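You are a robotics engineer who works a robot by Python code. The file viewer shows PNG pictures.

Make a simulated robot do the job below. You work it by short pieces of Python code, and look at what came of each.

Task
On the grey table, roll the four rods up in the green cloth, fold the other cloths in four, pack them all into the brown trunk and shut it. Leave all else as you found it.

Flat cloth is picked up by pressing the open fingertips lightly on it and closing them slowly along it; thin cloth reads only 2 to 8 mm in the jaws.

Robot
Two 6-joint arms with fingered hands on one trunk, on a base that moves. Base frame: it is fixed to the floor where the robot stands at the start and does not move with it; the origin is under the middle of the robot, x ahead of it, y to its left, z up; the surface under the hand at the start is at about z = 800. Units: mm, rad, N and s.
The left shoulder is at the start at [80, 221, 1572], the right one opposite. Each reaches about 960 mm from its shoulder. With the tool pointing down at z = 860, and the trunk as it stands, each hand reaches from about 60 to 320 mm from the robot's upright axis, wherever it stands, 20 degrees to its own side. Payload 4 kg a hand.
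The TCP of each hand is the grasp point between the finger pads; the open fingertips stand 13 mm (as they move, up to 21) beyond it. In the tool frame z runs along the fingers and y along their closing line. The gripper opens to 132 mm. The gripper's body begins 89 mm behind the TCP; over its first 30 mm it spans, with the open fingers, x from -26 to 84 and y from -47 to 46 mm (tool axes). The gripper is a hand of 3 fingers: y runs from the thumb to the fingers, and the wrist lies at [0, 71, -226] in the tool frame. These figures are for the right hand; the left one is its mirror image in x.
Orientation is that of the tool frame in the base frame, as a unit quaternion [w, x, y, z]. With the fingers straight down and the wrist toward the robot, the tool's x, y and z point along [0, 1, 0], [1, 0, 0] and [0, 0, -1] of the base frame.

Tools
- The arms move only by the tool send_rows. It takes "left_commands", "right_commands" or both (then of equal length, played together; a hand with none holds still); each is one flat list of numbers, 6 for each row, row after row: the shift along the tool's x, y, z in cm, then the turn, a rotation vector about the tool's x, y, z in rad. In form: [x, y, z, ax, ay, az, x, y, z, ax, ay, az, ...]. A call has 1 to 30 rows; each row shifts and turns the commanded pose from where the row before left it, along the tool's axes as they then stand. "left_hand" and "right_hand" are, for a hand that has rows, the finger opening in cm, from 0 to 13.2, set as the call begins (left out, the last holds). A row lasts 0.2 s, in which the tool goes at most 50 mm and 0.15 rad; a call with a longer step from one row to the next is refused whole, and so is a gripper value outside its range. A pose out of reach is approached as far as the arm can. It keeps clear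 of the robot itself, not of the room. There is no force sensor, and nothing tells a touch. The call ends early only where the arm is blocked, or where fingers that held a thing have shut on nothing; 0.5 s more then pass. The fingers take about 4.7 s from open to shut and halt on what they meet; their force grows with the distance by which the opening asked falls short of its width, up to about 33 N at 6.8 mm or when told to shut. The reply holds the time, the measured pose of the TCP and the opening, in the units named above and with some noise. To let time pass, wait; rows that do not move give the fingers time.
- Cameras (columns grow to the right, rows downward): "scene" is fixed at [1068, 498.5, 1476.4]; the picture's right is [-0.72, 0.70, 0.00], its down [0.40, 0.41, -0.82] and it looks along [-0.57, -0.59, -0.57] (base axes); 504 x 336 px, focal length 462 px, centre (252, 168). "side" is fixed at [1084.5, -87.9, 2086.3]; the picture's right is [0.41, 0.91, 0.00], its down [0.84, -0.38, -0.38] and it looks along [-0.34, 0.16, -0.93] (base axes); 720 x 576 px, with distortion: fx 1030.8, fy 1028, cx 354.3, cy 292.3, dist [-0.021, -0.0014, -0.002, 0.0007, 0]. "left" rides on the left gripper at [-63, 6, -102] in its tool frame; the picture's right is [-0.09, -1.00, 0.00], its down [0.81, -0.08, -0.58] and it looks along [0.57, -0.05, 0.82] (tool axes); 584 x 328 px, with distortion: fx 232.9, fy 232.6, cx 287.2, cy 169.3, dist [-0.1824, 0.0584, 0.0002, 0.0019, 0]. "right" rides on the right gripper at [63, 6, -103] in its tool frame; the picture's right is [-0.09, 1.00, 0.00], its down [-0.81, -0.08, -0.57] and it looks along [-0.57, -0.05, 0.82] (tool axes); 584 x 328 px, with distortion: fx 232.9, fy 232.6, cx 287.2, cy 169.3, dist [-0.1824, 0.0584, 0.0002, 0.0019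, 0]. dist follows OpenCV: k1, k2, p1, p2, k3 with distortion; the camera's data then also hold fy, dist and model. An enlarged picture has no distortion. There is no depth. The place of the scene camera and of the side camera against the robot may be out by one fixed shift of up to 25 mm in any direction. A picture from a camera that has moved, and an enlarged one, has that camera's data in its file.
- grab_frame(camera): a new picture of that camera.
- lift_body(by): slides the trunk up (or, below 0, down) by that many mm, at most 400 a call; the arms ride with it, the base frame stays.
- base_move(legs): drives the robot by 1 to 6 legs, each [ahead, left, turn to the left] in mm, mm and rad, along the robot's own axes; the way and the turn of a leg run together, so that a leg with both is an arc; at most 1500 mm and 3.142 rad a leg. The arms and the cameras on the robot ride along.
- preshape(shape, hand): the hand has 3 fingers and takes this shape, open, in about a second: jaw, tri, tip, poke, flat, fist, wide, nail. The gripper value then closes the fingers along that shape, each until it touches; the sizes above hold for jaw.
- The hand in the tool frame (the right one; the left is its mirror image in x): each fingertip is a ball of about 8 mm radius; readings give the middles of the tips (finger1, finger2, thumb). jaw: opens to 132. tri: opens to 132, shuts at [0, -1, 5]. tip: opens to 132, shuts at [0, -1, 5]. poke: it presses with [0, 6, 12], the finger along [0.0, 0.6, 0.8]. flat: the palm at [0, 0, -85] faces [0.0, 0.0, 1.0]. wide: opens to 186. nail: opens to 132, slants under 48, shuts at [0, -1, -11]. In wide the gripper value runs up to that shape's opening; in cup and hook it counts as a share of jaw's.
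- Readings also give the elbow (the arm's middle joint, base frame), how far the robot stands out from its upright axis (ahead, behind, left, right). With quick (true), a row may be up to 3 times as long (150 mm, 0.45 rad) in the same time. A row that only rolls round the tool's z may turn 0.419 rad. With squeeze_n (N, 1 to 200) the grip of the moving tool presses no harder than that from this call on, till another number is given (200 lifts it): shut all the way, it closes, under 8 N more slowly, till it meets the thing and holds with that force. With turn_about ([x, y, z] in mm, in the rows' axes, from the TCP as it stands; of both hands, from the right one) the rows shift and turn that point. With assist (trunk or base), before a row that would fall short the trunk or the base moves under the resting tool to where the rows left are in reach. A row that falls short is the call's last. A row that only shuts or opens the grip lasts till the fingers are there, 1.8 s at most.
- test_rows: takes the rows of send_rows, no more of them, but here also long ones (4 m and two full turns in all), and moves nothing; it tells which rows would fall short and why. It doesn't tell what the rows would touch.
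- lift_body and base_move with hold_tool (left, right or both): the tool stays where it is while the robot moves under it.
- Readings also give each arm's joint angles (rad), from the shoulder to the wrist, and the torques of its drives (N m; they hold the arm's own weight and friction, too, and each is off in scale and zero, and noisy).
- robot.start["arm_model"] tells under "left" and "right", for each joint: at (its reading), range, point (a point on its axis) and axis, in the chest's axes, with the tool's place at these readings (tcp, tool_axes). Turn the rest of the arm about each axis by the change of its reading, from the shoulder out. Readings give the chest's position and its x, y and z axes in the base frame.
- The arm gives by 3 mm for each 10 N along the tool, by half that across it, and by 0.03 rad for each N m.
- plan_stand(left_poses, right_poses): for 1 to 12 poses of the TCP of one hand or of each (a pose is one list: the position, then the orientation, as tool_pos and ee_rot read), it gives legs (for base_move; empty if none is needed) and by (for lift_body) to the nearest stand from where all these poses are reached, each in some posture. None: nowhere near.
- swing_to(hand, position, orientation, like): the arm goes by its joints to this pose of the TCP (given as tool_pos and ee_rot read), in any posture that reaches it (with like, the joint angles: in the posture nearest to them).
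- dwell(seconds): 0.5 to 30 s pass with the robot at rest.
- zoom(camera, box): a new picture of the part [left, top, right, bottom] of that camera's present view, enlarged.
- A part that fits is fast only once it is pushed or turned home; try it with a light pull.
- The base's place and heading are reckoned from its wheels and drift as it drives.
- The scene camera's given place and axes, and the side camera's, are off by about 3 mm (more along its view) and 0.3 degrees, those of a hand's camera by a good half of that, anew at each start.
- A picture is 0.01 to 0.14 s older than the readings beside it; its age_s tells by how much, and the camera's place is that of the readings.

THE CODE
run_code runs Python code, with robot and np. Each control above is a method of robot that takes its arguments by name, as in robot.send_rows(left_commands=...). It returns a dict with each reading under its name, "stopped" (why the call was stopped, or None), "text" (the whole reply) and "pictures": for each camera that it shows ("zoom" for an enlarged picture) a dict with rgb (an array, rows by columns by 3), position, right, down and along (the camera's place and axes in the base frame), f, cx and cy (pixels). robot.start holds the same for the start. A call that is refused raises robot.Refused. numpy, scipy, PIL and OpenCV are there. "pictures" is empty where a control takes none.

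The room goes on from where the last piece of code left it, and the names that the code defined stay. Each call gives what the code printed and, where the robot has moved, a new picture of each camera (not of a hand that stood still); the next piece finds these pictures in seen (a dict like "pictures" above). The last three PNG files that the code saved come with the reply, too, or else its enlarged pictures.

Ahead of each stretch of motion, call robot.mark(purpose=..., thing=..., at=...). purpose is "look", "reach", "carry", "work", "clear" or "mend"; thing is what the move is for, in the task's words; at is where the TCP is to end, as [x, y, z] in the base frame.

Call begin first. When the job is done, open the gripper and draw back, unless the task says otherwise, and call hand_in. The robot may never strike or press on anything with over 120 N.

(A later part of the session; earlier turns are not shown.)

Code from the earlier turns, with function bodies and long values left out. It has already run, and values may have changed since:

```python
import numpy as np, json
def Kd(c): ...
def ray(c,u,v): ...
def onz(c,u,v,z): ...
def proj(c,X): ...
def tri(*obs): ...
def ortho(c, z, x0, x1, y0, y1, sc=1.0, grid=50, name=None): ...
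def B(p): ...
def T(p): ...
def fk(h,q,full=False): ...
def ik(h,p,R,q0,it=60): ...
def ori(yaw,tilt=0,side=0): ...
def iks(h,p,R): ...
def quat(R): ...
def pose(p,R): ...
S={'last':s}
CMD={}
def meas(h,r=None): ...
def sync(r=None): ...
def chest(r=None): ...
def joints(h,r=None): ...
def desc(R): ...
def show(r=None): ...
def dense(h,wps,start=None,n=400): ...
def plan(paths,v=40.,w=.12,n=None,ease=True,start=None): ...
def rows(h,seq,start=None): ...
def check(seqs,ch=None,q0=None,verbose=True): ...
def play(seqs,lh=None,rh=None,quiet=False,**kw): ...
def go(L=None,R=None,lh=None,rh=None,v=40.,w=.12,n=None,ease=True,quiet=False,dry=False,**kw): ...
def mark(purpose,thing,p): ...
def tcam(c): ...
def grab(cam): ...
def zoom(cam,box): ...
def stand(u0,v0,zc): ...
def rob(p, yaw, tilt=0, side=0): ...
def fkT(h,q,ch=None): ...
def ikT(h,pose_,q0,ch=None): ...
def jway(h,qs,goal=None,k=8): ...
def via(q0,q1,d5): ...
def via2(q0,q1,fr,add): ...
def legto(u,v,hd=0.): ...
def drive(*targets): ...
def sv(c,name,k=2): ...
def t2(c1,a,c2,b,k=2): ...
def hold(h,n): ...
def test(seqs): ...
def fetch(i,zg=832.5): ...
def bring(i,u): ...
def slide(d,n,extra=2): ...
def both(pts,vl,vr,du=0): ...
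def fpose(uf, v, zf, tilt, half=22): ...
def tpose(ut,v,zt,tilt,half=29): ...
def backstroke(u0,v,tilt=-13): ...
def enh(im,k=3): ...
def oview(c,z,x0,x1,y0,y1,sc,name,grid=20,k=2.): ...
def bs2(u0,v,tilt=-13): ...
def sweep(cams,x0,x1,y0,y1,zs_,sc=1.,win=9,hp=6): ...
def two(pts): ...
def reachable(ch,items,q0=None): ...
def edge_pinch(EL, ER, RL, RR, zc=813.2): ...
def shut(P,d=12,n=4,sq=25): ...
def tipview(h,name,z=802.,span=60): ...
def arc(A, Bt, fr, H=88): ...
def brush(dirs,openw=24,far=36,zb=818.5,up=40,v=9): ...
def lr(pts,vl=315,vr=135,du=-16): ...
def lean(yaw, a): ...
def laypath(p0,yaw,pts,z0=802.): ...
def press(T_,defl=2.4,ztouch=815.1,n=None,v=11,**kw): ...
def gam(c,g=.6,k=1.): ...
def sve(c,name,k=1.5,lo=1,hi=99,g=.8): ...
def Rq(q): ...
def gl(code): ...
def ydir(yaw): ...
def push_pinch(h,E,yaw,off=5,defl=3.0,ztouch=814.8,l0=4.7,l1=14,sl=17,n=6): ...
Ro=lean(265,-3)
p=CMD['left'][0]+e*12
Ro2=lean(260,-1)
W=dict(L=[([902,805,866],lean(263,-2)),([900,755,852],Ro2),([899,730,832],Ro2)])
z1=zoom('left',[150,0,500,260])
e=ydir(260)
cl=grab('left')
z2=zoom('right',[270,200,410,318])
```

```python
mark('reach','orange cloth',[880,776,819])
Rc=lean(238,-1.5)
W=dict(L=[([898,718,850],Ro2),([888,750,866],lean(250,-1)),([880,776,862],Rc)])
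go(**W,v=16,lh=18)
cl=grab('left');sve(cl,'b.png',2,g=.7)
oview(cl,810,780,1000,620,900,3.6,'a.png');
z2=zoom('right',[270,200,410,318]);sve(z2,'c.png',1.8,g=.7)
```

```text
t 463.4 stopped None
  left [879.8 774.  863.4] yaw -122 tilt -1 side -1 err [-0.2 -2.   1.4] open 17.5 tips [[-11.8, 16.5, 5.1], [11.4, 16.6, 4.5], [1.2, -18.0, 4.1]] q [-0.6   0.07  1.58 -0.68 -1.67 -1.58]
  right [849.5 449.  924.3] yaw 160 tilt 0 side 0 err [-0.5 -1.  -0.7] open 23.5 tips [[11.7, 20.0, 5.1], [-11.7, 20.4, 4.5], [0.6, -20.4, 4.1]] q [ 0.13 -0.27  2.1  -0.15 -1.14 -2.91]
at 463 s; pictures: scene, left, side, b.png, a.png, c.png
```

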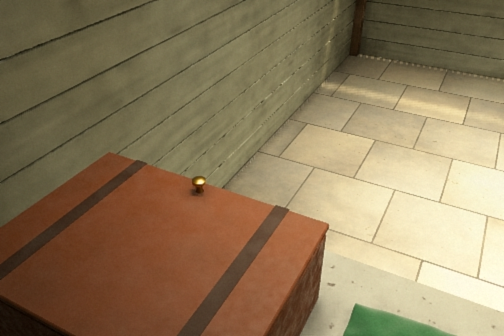

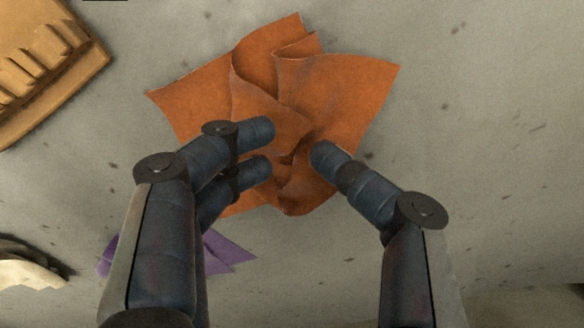

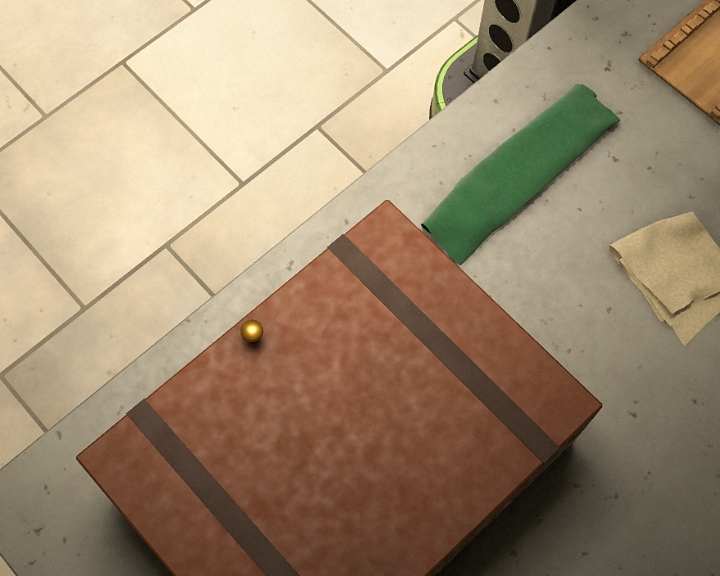

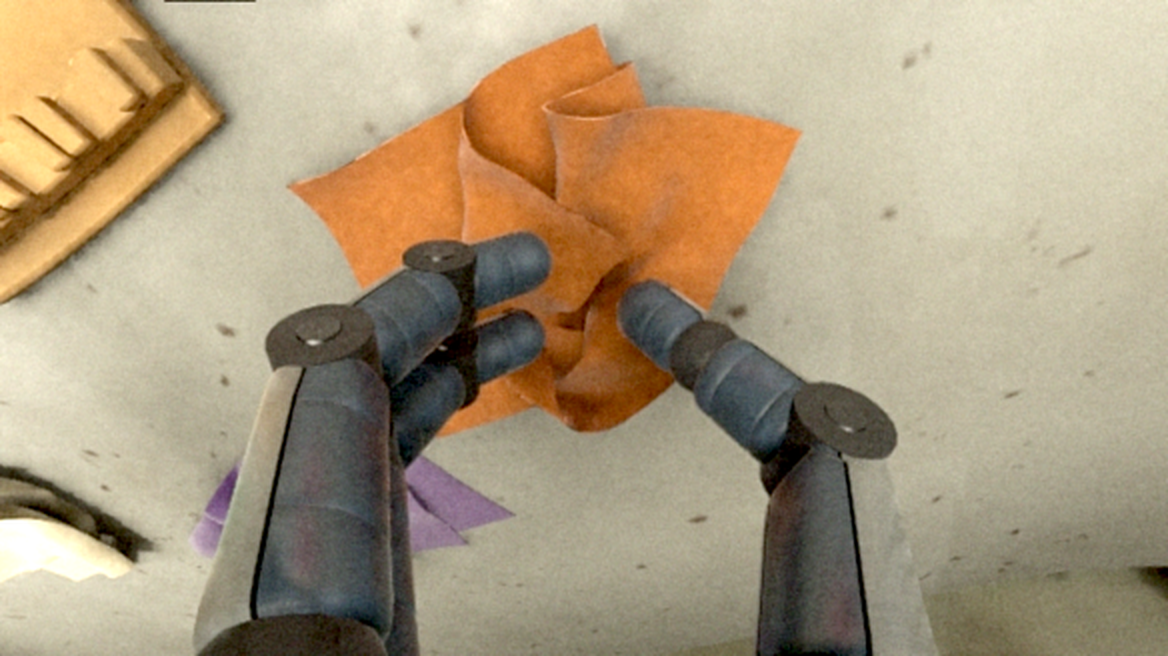

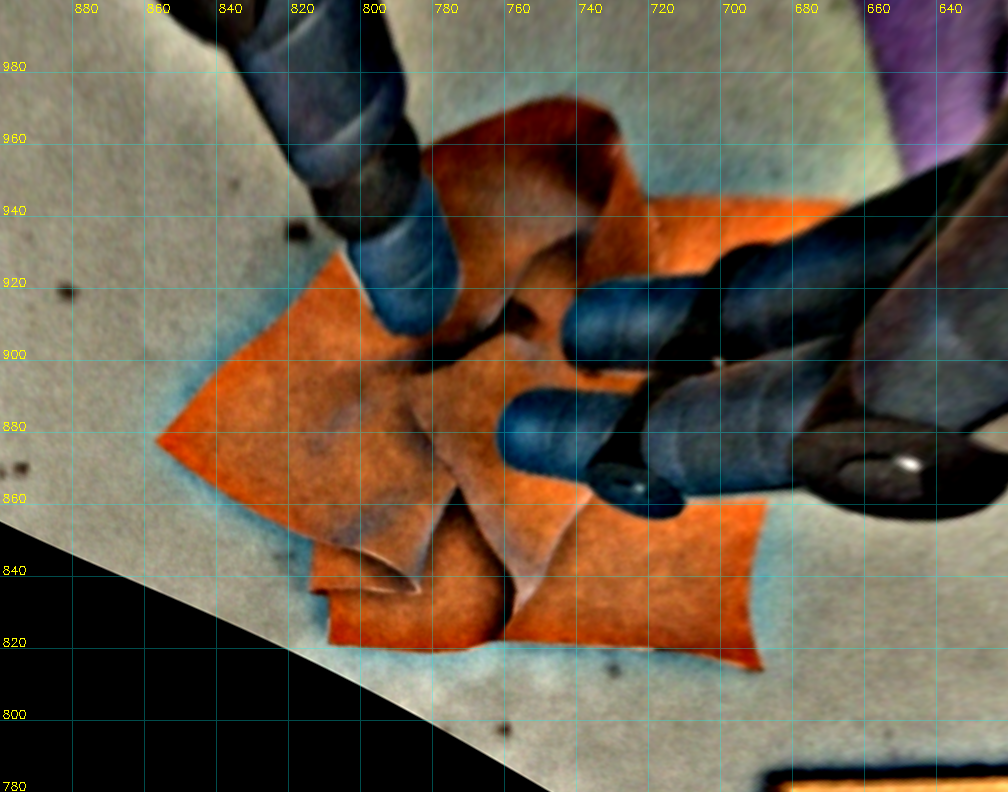

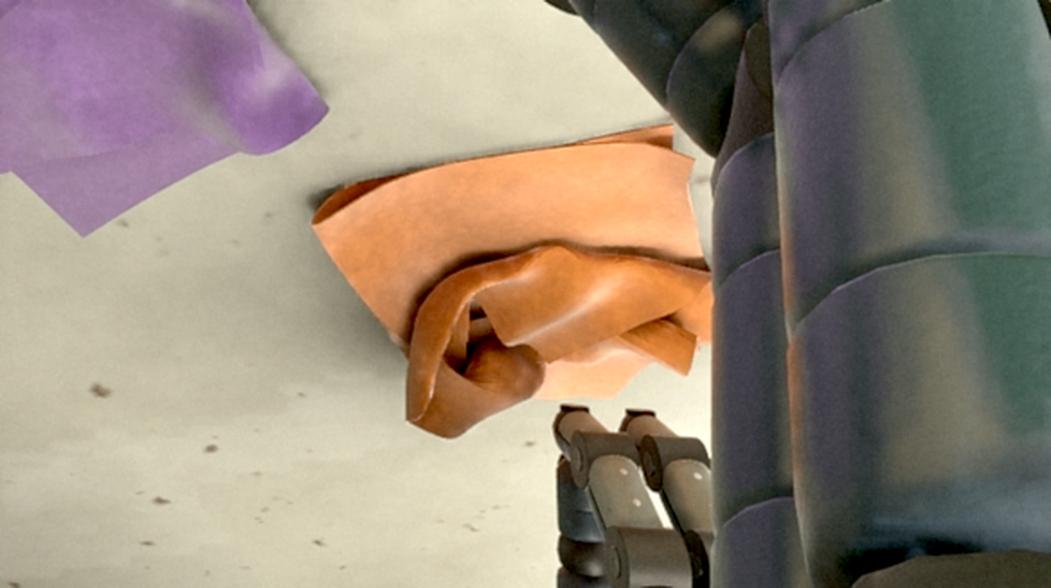

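```python
e=ydir(238)
pc=np.array([886,784,0])+e*18
go(L=[([pc[0],pc[1],845],Rc)],v=11,quiet=True)
press({'left':(pc[0],pc[1],Rc)},defl=1.5,ztouch=819.5,v=9)
play(slide({'left':e*9},4,2),lh=0,squeeze_n=25)
mark('work','orange cloth',[838,708,824])
p=CMD['left'][0]+e*15;p[2]=845
go(L=[(p,Rc)],v=8)
cl=grab('left');sve(cl,'b.png',2,g=.7)
z2=zoom('right',[270,200,410,318]);sve(z2,'c.png',1.8,g=.7)
```

```text
left free [ 0.4 -1.4  1.1] cmd z 816.9 meas [876.4 768.5 818.6] give 0.6
t 467.9 stopped None
  left [871.  760.8 818.1] yaw -122 tilt -1 side -1 err [-0.3 -1.8  1.2] open 0.0 tips [[-12.5, 3.9, 6.2], [11.7, 3.0, 5.4], [-0.2, -3.6, 3.2]] q [-0.64  0.08  1.44 -0.67 -1.59 -1.47]
  right [849.6 448.8 924.3] yaw 160 tilt 0 side 0 err [-0.4 -1.2 -0.7] open 23.5 tips [[11.7, 20.0, 5.1], [-11.7, 20.4, 4.5], [0.6, -20.4, 4.1]] q [ 0.13 -0.27  2.1  -0.15 -1.14 -2.91]
t 469.8 stopped None
  left [863.5 748.6 846. ] yaw -122 tilt -1 side -1 err [ 0.1 -1.2  1. ] open 0.0 tips [[-12.5, 3.9, 6.2], [11.7, 3.0, 5.4], [-0.2, -3.6, 3.2]] q [-0.68  0.08  1.52 -0.67 -1.68 -1.49]
  right [849.6 448.8 924.3] yaw 160 tilt 0 side 0 err [-0.4 -1.2 -0.7] open 23.5 tips [[11.7, 20.0, 5.1], [-11.7, 20.4, 4.5], [0.6, -20.4, 4.1]] q [ 0.13 -0.27  2.1  -0.15 -1.14 -2.91]
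at 470 s; pictures: scene, left, side, b.png, c.png
```

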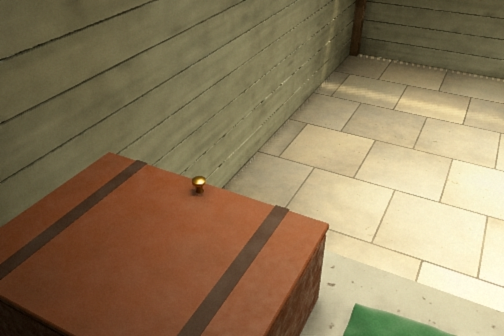

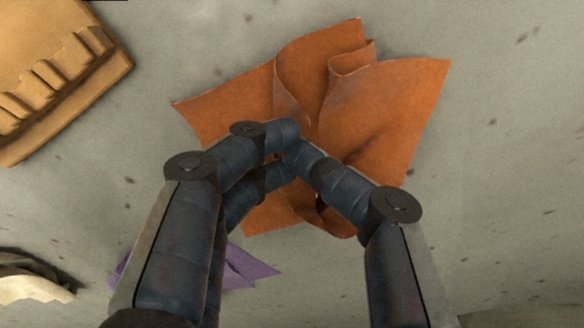

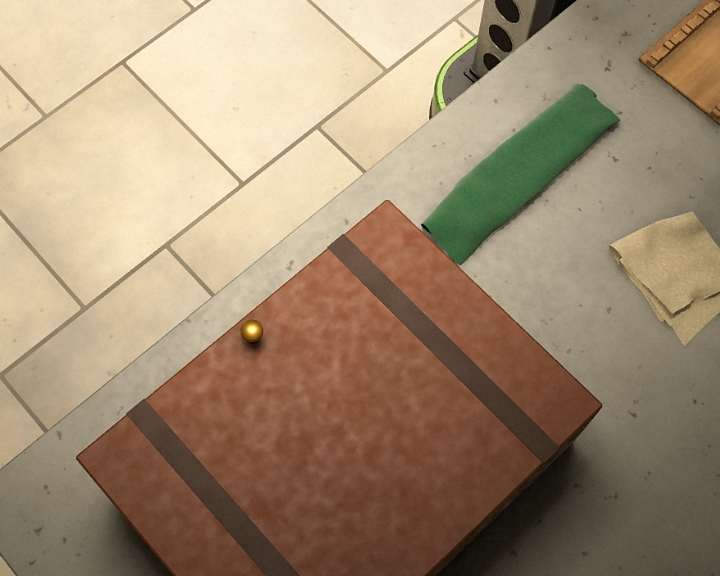

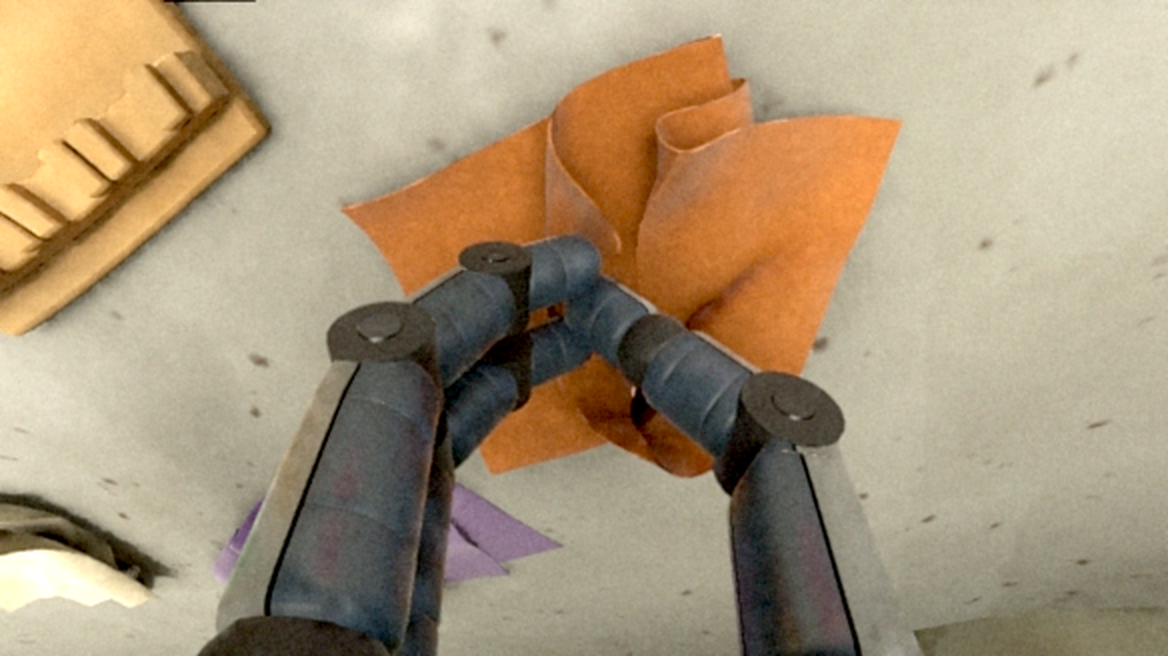

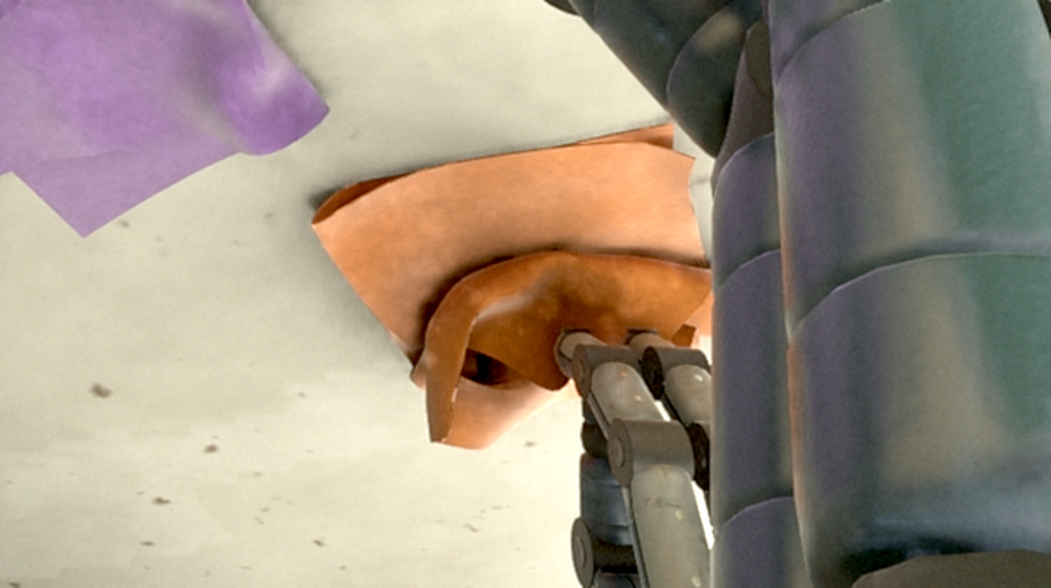

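```python
go(L=[([846,724,845],Rc),([832,704,828],Rc)],v=9)
cl=grab('left');sve(cl,'b.png',2,g=.7)
oview(cl,808,780,1000,620,900,3.6,'a.png');
z2=zoom('right',[270,200,410,318]);sve(z2,'c.png',1.8,g=.7)
```

```text
t 471.9 stopped None
  left [832.5 703.1 829.3] yaw -122 tilt -1 side -1 err [ 0.5 -0.9  1.3] open 0.0 tips [[-12.5, 3.9, 6.2], [11.7, 3.0, 5.4], [-0.2, -3.6, 3.2]] q [-0.81  0.11  1.44 -0.65 -1.71 -1.36]
  right [849.5 448.7 924.3] yaw 160 tilt 0 side 0 err [-0.5 -1.3 -0.7] open 23.5 tips [[11.7, 20.0, 5.1], [-11.7, 20.4, 4.5], [0.6, -20.4, 4.1]] q [ 0.13 -0.27  2.1  -0.15 -1.14 -2.91]
at 472 s; pictures: scene, left, side, b.png, a.png, c.png
```

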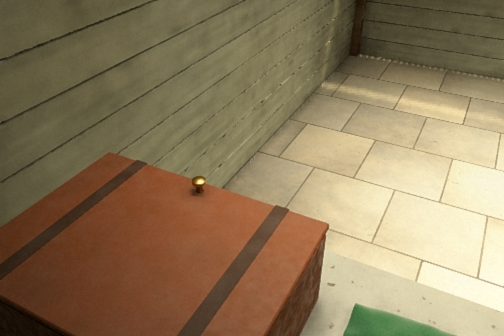

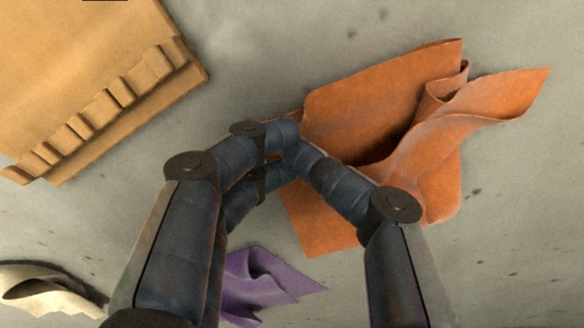

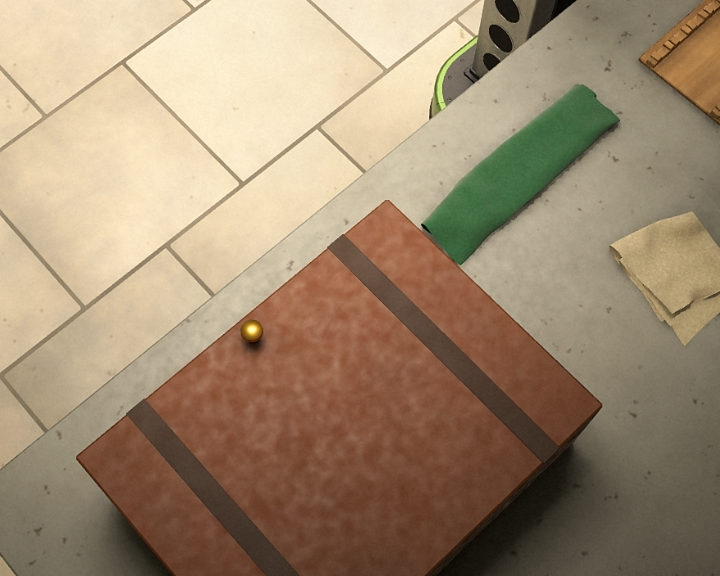

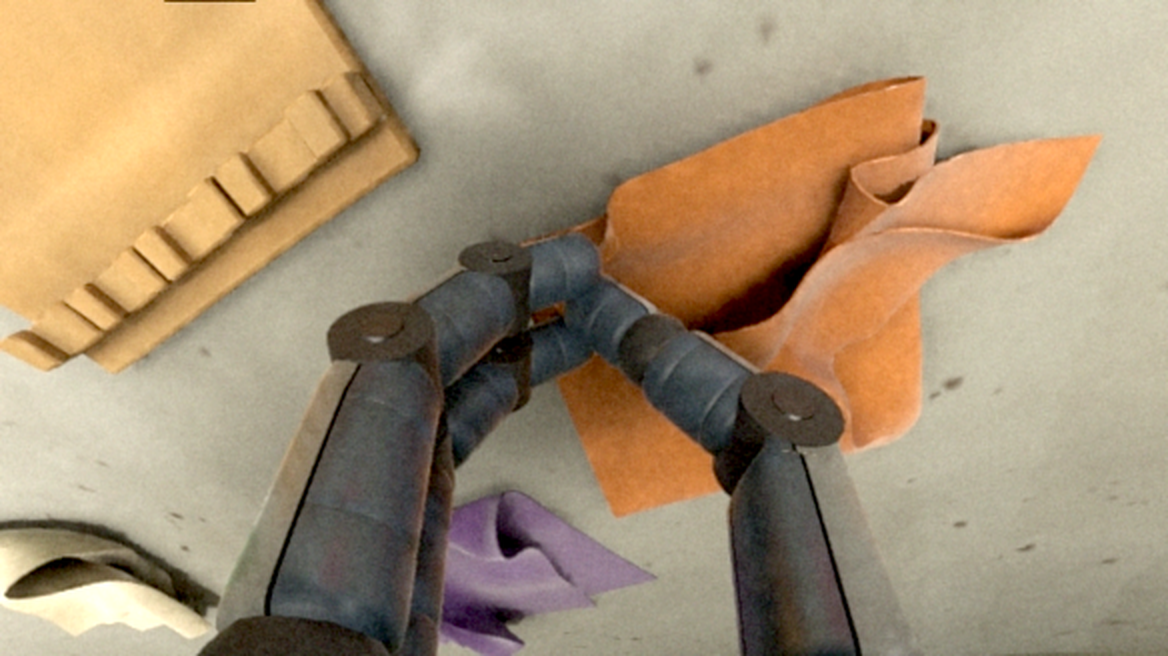

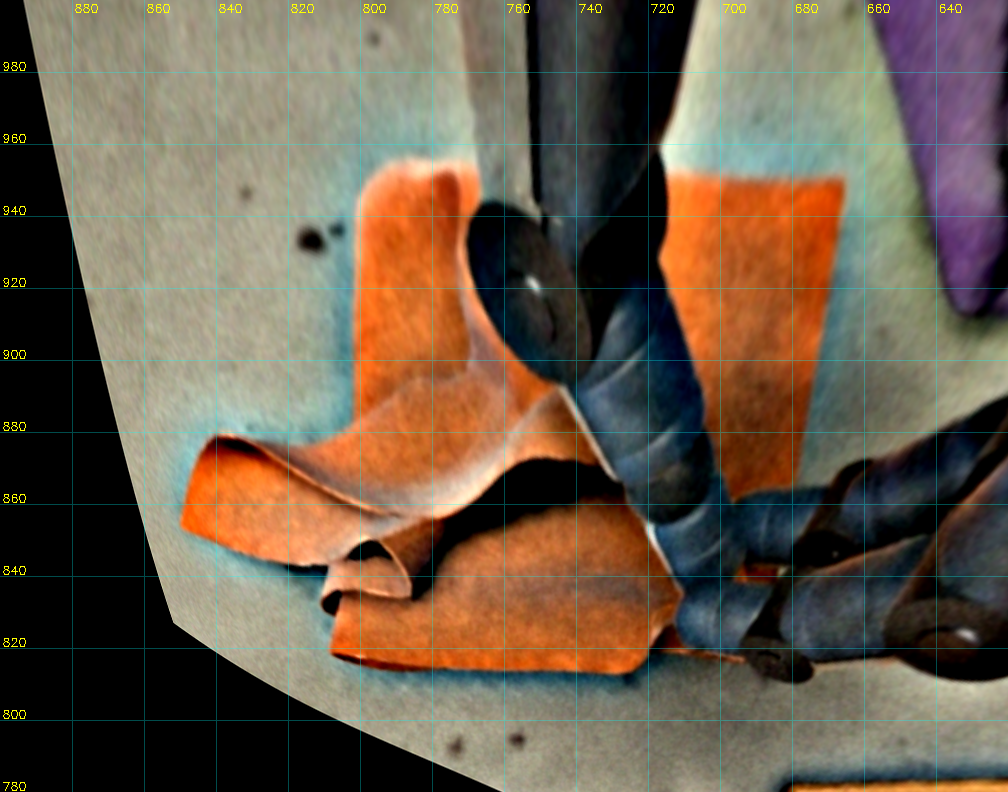

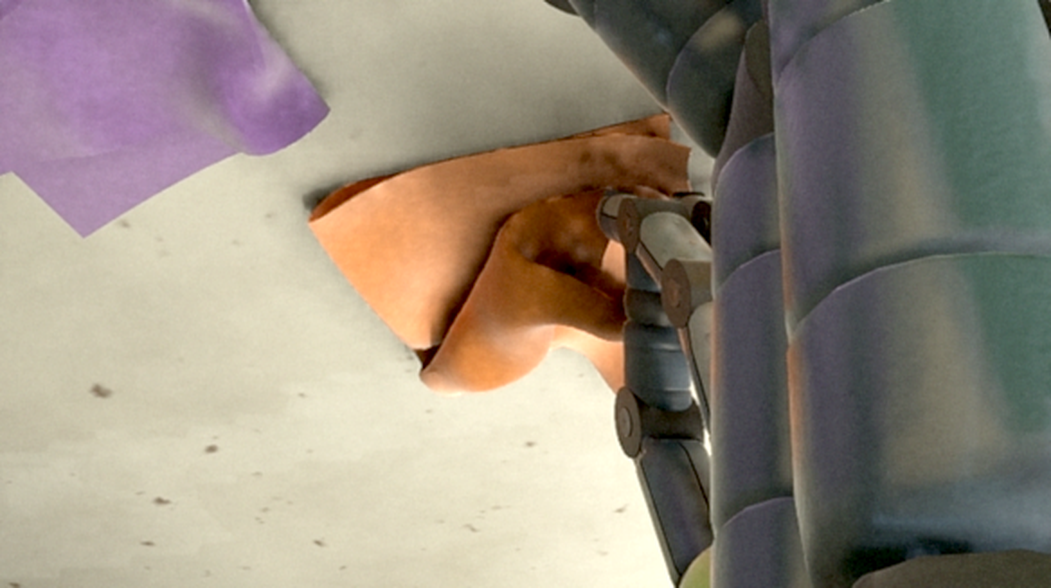

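```python
go(L=[([830,701,820],Rc)],v=6,quiet=True)
play(slide({'left':ydir(250)*9},4,1),lh=22,quiet=True)
mark('reach','orange cloth',[890,720,825])
Re=lean(290,-1.5)
W=dict(L=[([824,678,820],Rc),([826,670,835],Rc),([850,690,868],lean(255,-1)),([890,712,872],lean(275,-1.5))])
go(**W,v=14,dry=True)
go(**W,v=14)
cl=grab('left');sve(cl,'b.png',2,g=.7)
oview(cl,810,780,1000,620,900,3.6,'a.png');
z2=zoom('right',[270,200,410,318]);sve(z2,'c.png',1.8,g=.7)
```

```text
left 11 rows; ik err 7.9 margins [1.   1.29 1.15 2.22 0.   1.69] max dq 0.07 end [-0.66  0.31  1.29 -0.53 -2.01 -0.96]
t 477.4 stopped None
  left [876.7 703.2 870.8] yaw -92 tilt 0 side -1 err [-13.3  -8.8  -1.2] open 21.5 tips [[-11.3, 19.7, 4.4], [12.3, 19.5, 5.1], [0.3, -20.0, 4.7]] q [-0.71  0.27  1.35 -0.57 -2.01 -1.03]
  right [849.4 448.8 924.4] yaw 160 tilt 0 side 0 err [-0.6 -1.2 -0.6] open 23.5 tips [[11.7, 20.0, 5.1], [-11.7, 20.4, 4.5], [0.6, -20.4, 4.1]] q [ 0.13 -0.28  2.1  -0.15 -1.14 -2.91]
at 477 s; pictures: scene, left, side, b.png, a.png, c.png
```

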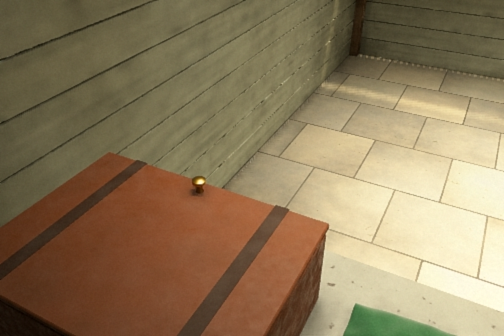

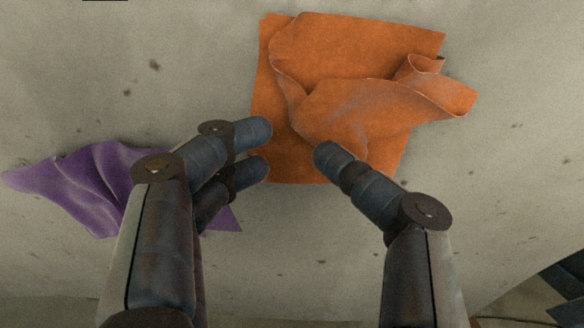

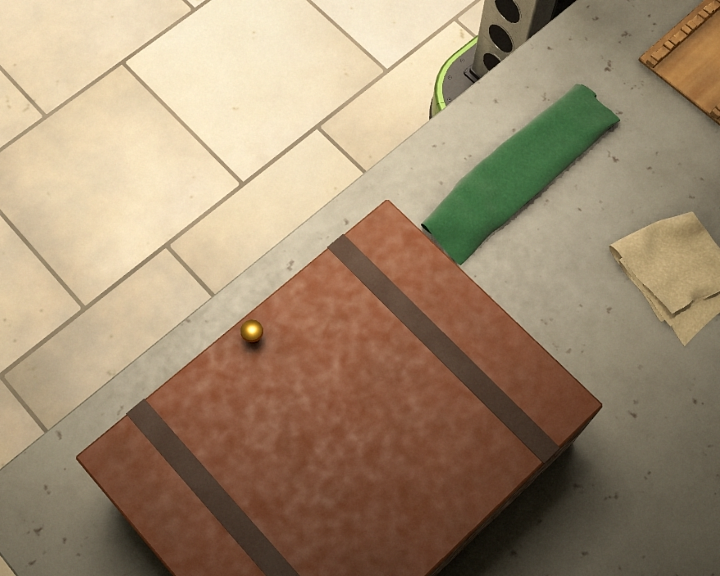

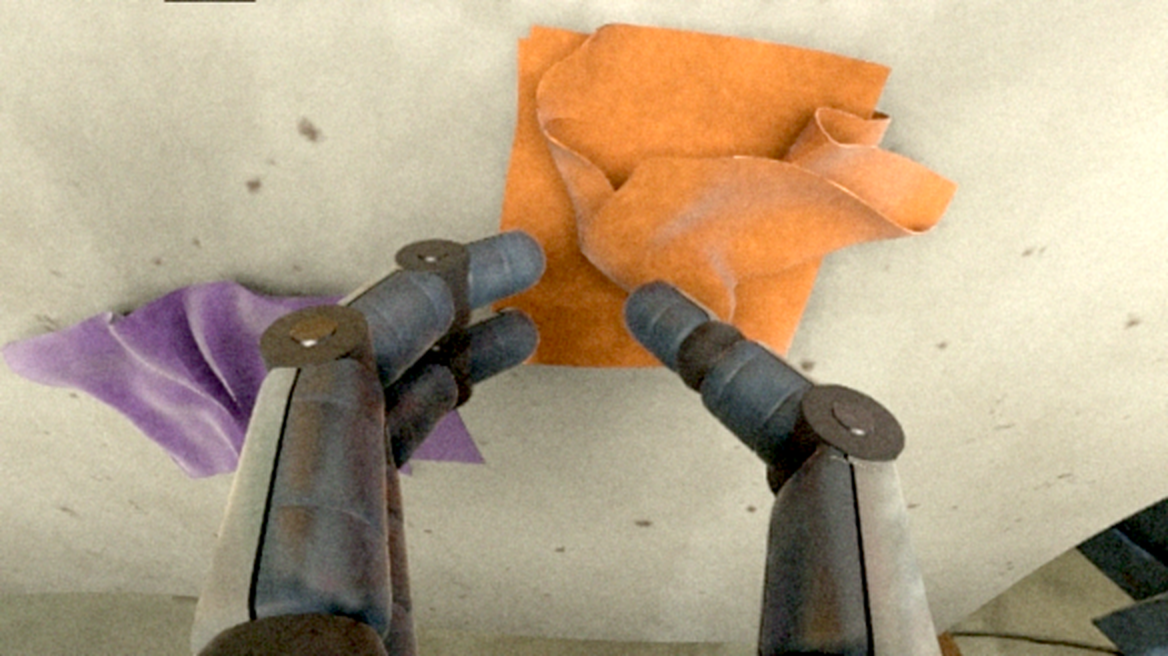

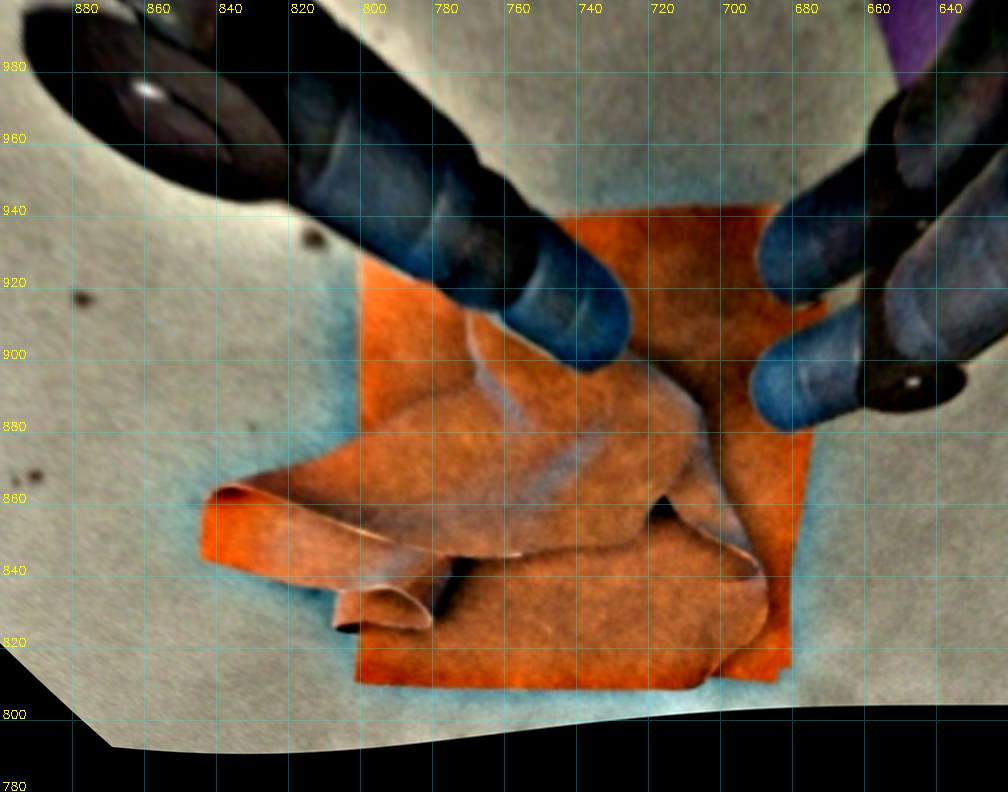

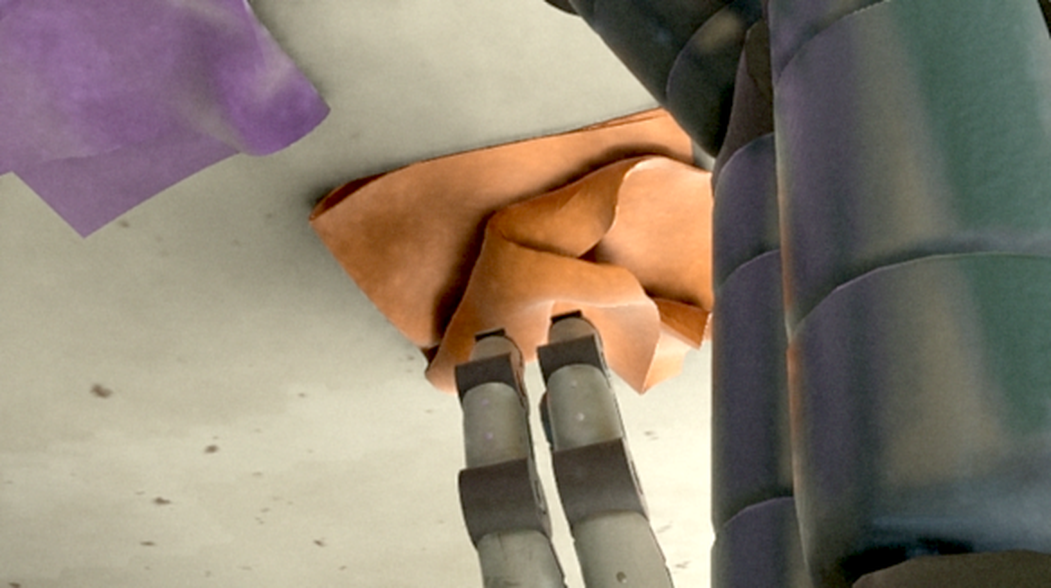

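```python
print(S['last']['text'][-900:])
zl=zoom('left',[240,0,490,190]);sve(zl,'a.png',1.8,g=.8)
zr=zoom('right',[305,215,375,295]);sve(zr,'b.png',1.8,g=.8)
print(zl['rgb'].shape,zr['rgb'].shape)
```

```text
10.09, -0.33, -0.37, 0.01]
left_elbow: [316.0, 1010.0, 1121.0]
left hand out of reach, approached as far as the arm can: row 10 (row 10: joint 5 at its end (1 is at the shoulder); short by 10.0 mm and 0.087 rad)
right_tool_pos: [669.1, 689.3, 924.4]
right_ee_rot: [0.001, -0.693, 0.721, 0.002]
right_opening: 23.5
right_shape: jaw
right_fingertips: [[11.7, 20.0, 5.1], [-11.7, 20.4, 4.5], [0.6, -20.4, 4.1]]
right_joint angles: [0.131, -0.276, 0.0, 2.101, -0.154, -1.143, -2.906]
right_joint torques: [-0.37, 4.93, 1.36, 9.79, -0.05, 0.57, 0.42]
right_elbow: [262.0, 630.0, 1101.0]
left joints allow a turn about the tool's z of: [1.92, 0.0]
trunk travel left (down, up): [-725.0, 115.0]
robot x, y, heading: [182.4, 822.9, 0.31]
stands out: [500.0, 290.0, 320.0, 370.0]
chest position: [184.6, 827.1, 1472.2]
chest axes: [[0.9517, 0.3072, -0.0015], [-0.3072, 0.9517, 0.0007], [0.0016, -0.0002, 1.0]]
(327, 584, 3) (327, 584, 3)
at 477 s; pictures: a.png, b.png
```

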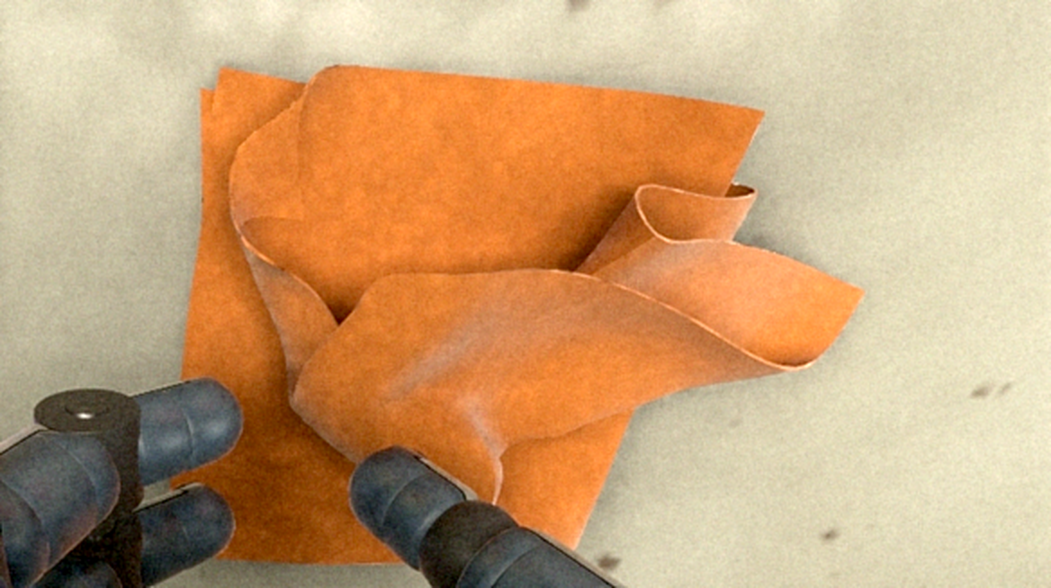

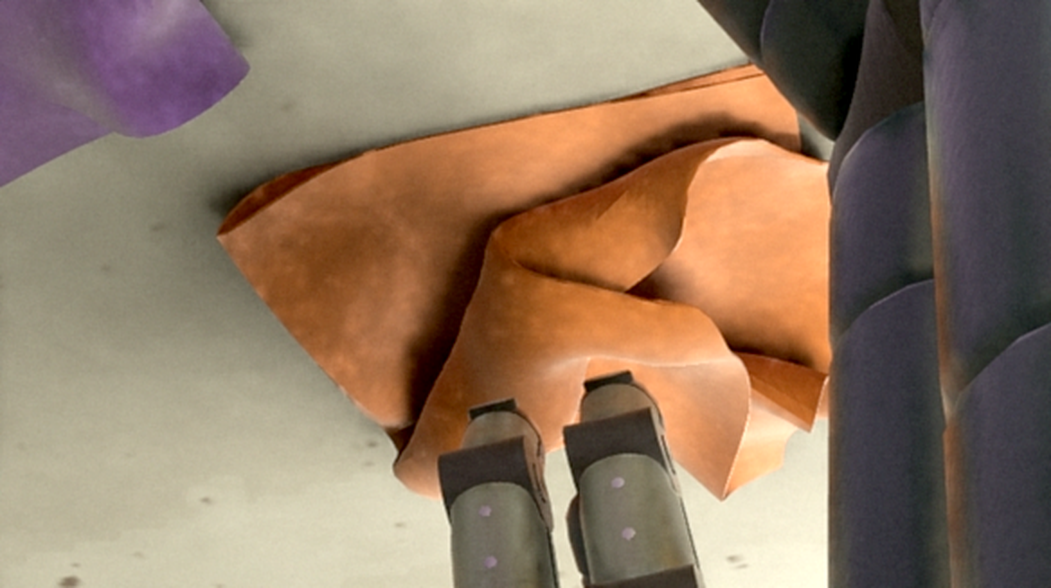

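```python
t=robot.test_rows(left_commands=[0,0,0,0,0,0])
print(t['text'][:1200])
t=robot.test_rows(left_commands=[0,0,0,0,0,0.05])
print(t['text'][:600])
t=robot.test_rows(left_commands=[0,0,0,0,0,-0.05])
print(t['text'][:600])
print(tri((zl,863/1.8,290/1.8),(zr,783/1.8,465/1.8)), tri((zl,293/1.8,400/1.8),(zr,497/1.8,228/1.8)), tri((zl,385/1.8,277/1.8),(zr,700/1.8,312/1.8)), tri((zl,640/1.8,187/1.8),(zr,825/1.8,378/1.8)))
```

```text
every row is in reach
left fingertips at the last pose, as now bent (base frame): [[611.0, 918.0, 866.0], [634.0, 925.0, 866.0], [611.0, 959.0, 866.0]]
every row is in reach
left fingertips at the last pose, as now bent (base frame): [[610.0, 919.0, 866.0], [633.0, 924.0, 866.0], [612.0, 959.0, 866.0]]
every row is in reach
left fingertips at the last pose, as now bent (base frame): [[612.0, 918.0, 866.0], [634.0, 926.0, 866.0], [610.0, 959.0, 866.0]]
(array([845.9, 852.8, 799.5]), [0.7, 0.7]) (array([884.3, 705.6, 805.5]), [2.0, 2.0]) (array([845.6, 723.6, 826.7]), [0.6, 0.6]) (array([825.4, 776.4, 819.1]), [0.3, 0.3])
at 477 s; pictures: scene, side
```

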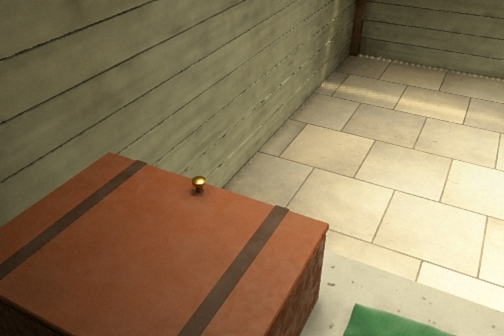

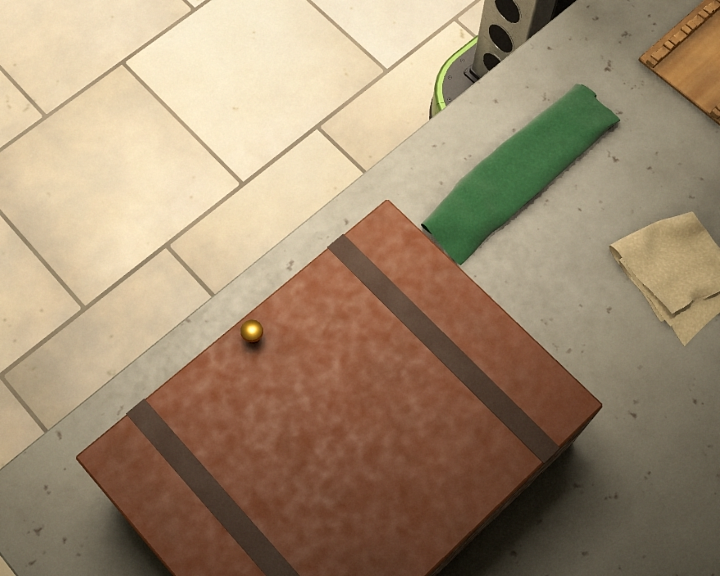

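```python
CMD['left']=meas('left')
Rs=lean(200,20)
mark('reach','orange cloth',[859,735,825])
W=dict(L=[([856,734,866],lean(202,18))])
go(**W,dry=True)
go(**W,lh=40,quiet=True)
go(L=[([858,735.5,840],Rs),([859,736,826],Rs)],v=9)
cl=grab('left');sve(cl,'b.png',2,g=.7)
z2=zoom('right',[290,205,390,305]);sve(z2,'c.png',1.8,g=.7)
```

```text
left 13 rows; ik err 0.0 margins [0.99 1.07 0.91 1.87 0.02 1.26] max dq 0.08 end [-0.88 -0.08  1.66 -0.99 -1.31 -1.74]
t 482.2 stopped None
  left [858.9 736.2 826.5] yaw -160 tilt 18 side 7 err [-0.1  0.2  0.5] open 39.0 tips [[-12.8, 28.2, 5.9], [12.3, 27.7, 4.7], [0.2, -29.0, 4.0]] q [-0.89 -0.09  1.53 -1.05 -1.23 -1.63]
  right [849.7 448.9 924.3] yaw 160 tilt 0 side 0 err [-0.3 -1.1 -0.7] open 23.5 tips [[11.7, 20.0, 5.1], [-11.7, 20.4, 4.5], [0.6, -20.4, 4.1]] q [ 0.13 -0.27  2.1  -0.15 -1.14 -2.91]
at 482 s; pictures: scene, left, side, b.png, c.png
```

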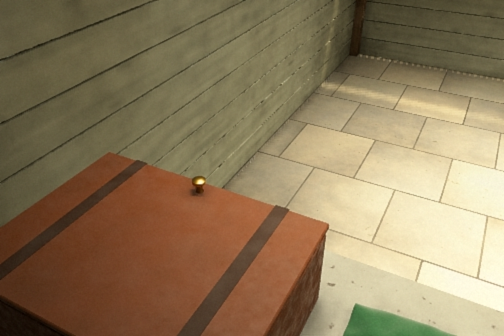

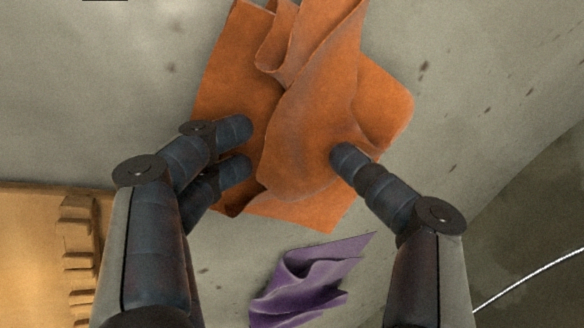

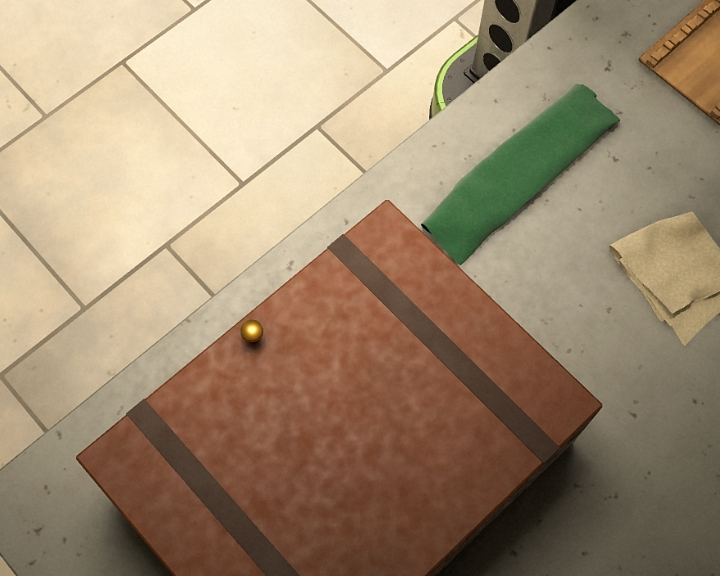

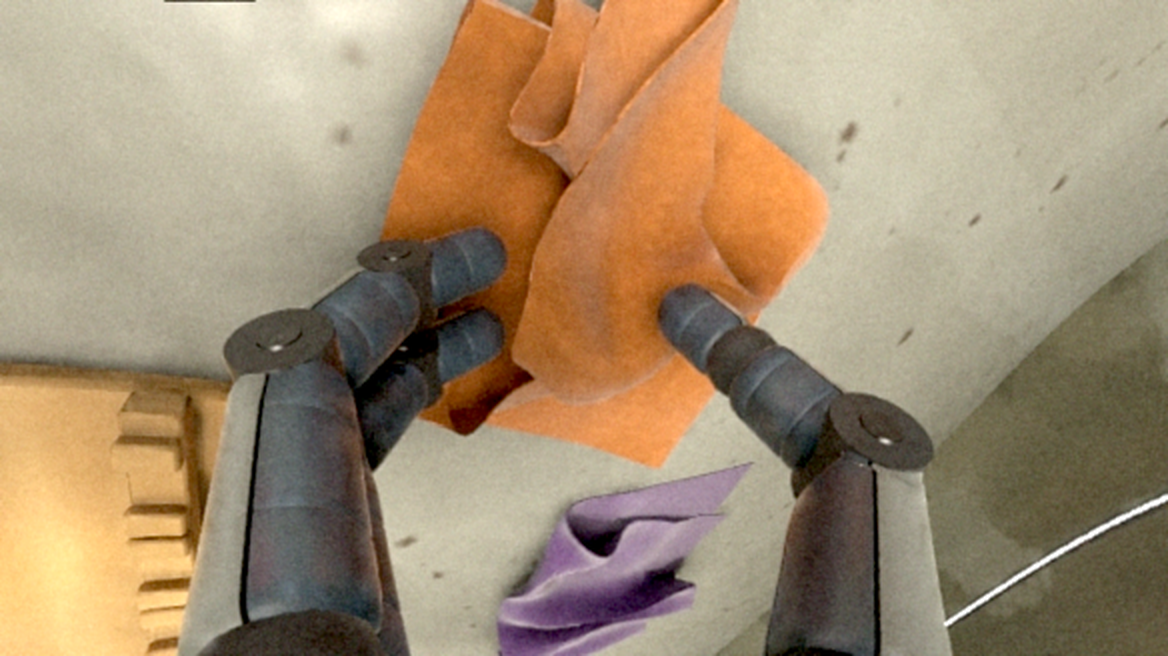

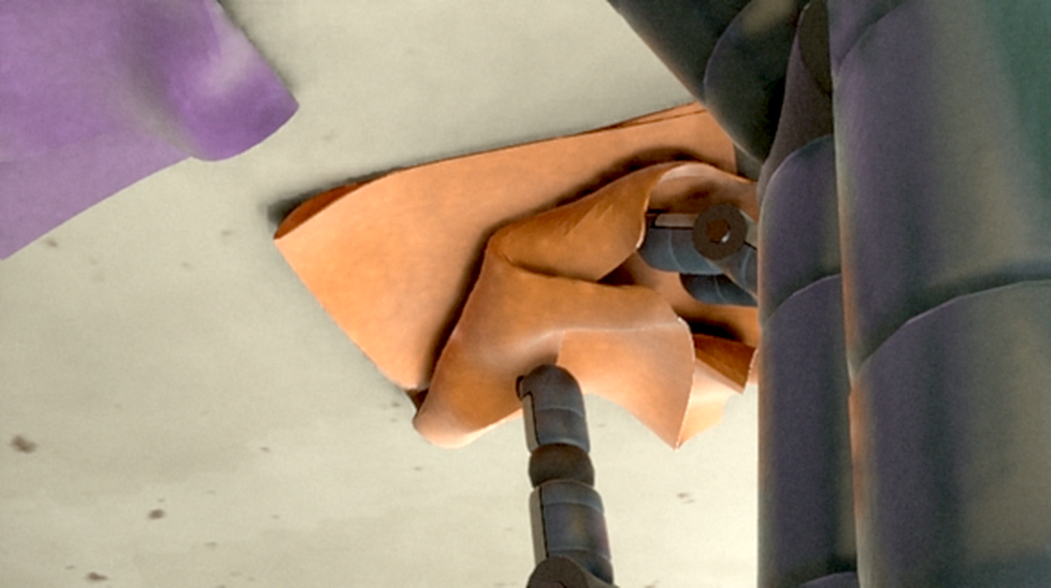

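```python
play(slide({'left':-ydir(200)*5+[0,0,-2]},4,4),lh=0,squeeze_n=25)
mark('work','orange cloth',[934,690,826])
W=dict(L=[([880,722,838],lean(215,14)),([908,704,838],lean(238,7))])
go(**W,v=11,w=.13)
cl=grab('left');sve(cl,'b.png',2,g=.7)
oview(cl,806,780,1000,620,900,3.6,'a.png');
z2=zoom('right',[270,200,400,318]);sve(z2,'c.png',1.8,g=.7)
```

```text
t 484.3 stopped None
  left [863.6 737.3 823.7] yaw -160 tilt 18 side 7 err [-0.1 -0.4 -0.3] open 0.0 tips [[-11.5, 4.6, 7.2], [12.1, 6.1, 7.5], [0.2, -10.2, 6.4]] q [-0.87 -0.08  1.52 -1.06 -1.21 -1.63]
  right [849.6 448.9 924.3] yaw 160 tilt 0 side 0 err [-0.4 -1.1 -0.7] open 23.5 tips [[11.7, 20.0, 5.1], [-11.7, 20.4, 4.5], [0.6, -20.4, 4.1]] q [ 0.13 -0.27  2.1  -0.15 -1.14 -2.91]
t 486.9 stopped None
  left [908.  704.  837.4] yaw -122 tilt 4 side 6 err [-0.  -0.  -0.6] open 0.0 tips [[-11.6, 3.3, 6.0], [11.7, 1.7, 3.3], [0.2, -6.9, 4.0]] q [-0.76  0.28  1.2  -0.8  -1.66 -1.37]
  right [849.4 448.7 924.3] yaw 160 tilt 0 side 0 err [-0.6 -1.3 -0.7] open 23.5 tips [[11.7, 20.0, 5.1], [-11.7, 20.4, 4.5], [0.6, -20.4, 4.1]] q [ 0.13 -0.28  2.1  -0.15 -1.14 -2.91]
at 487 s; pictures: scene, left, side, b.png, a.png, c.png
```

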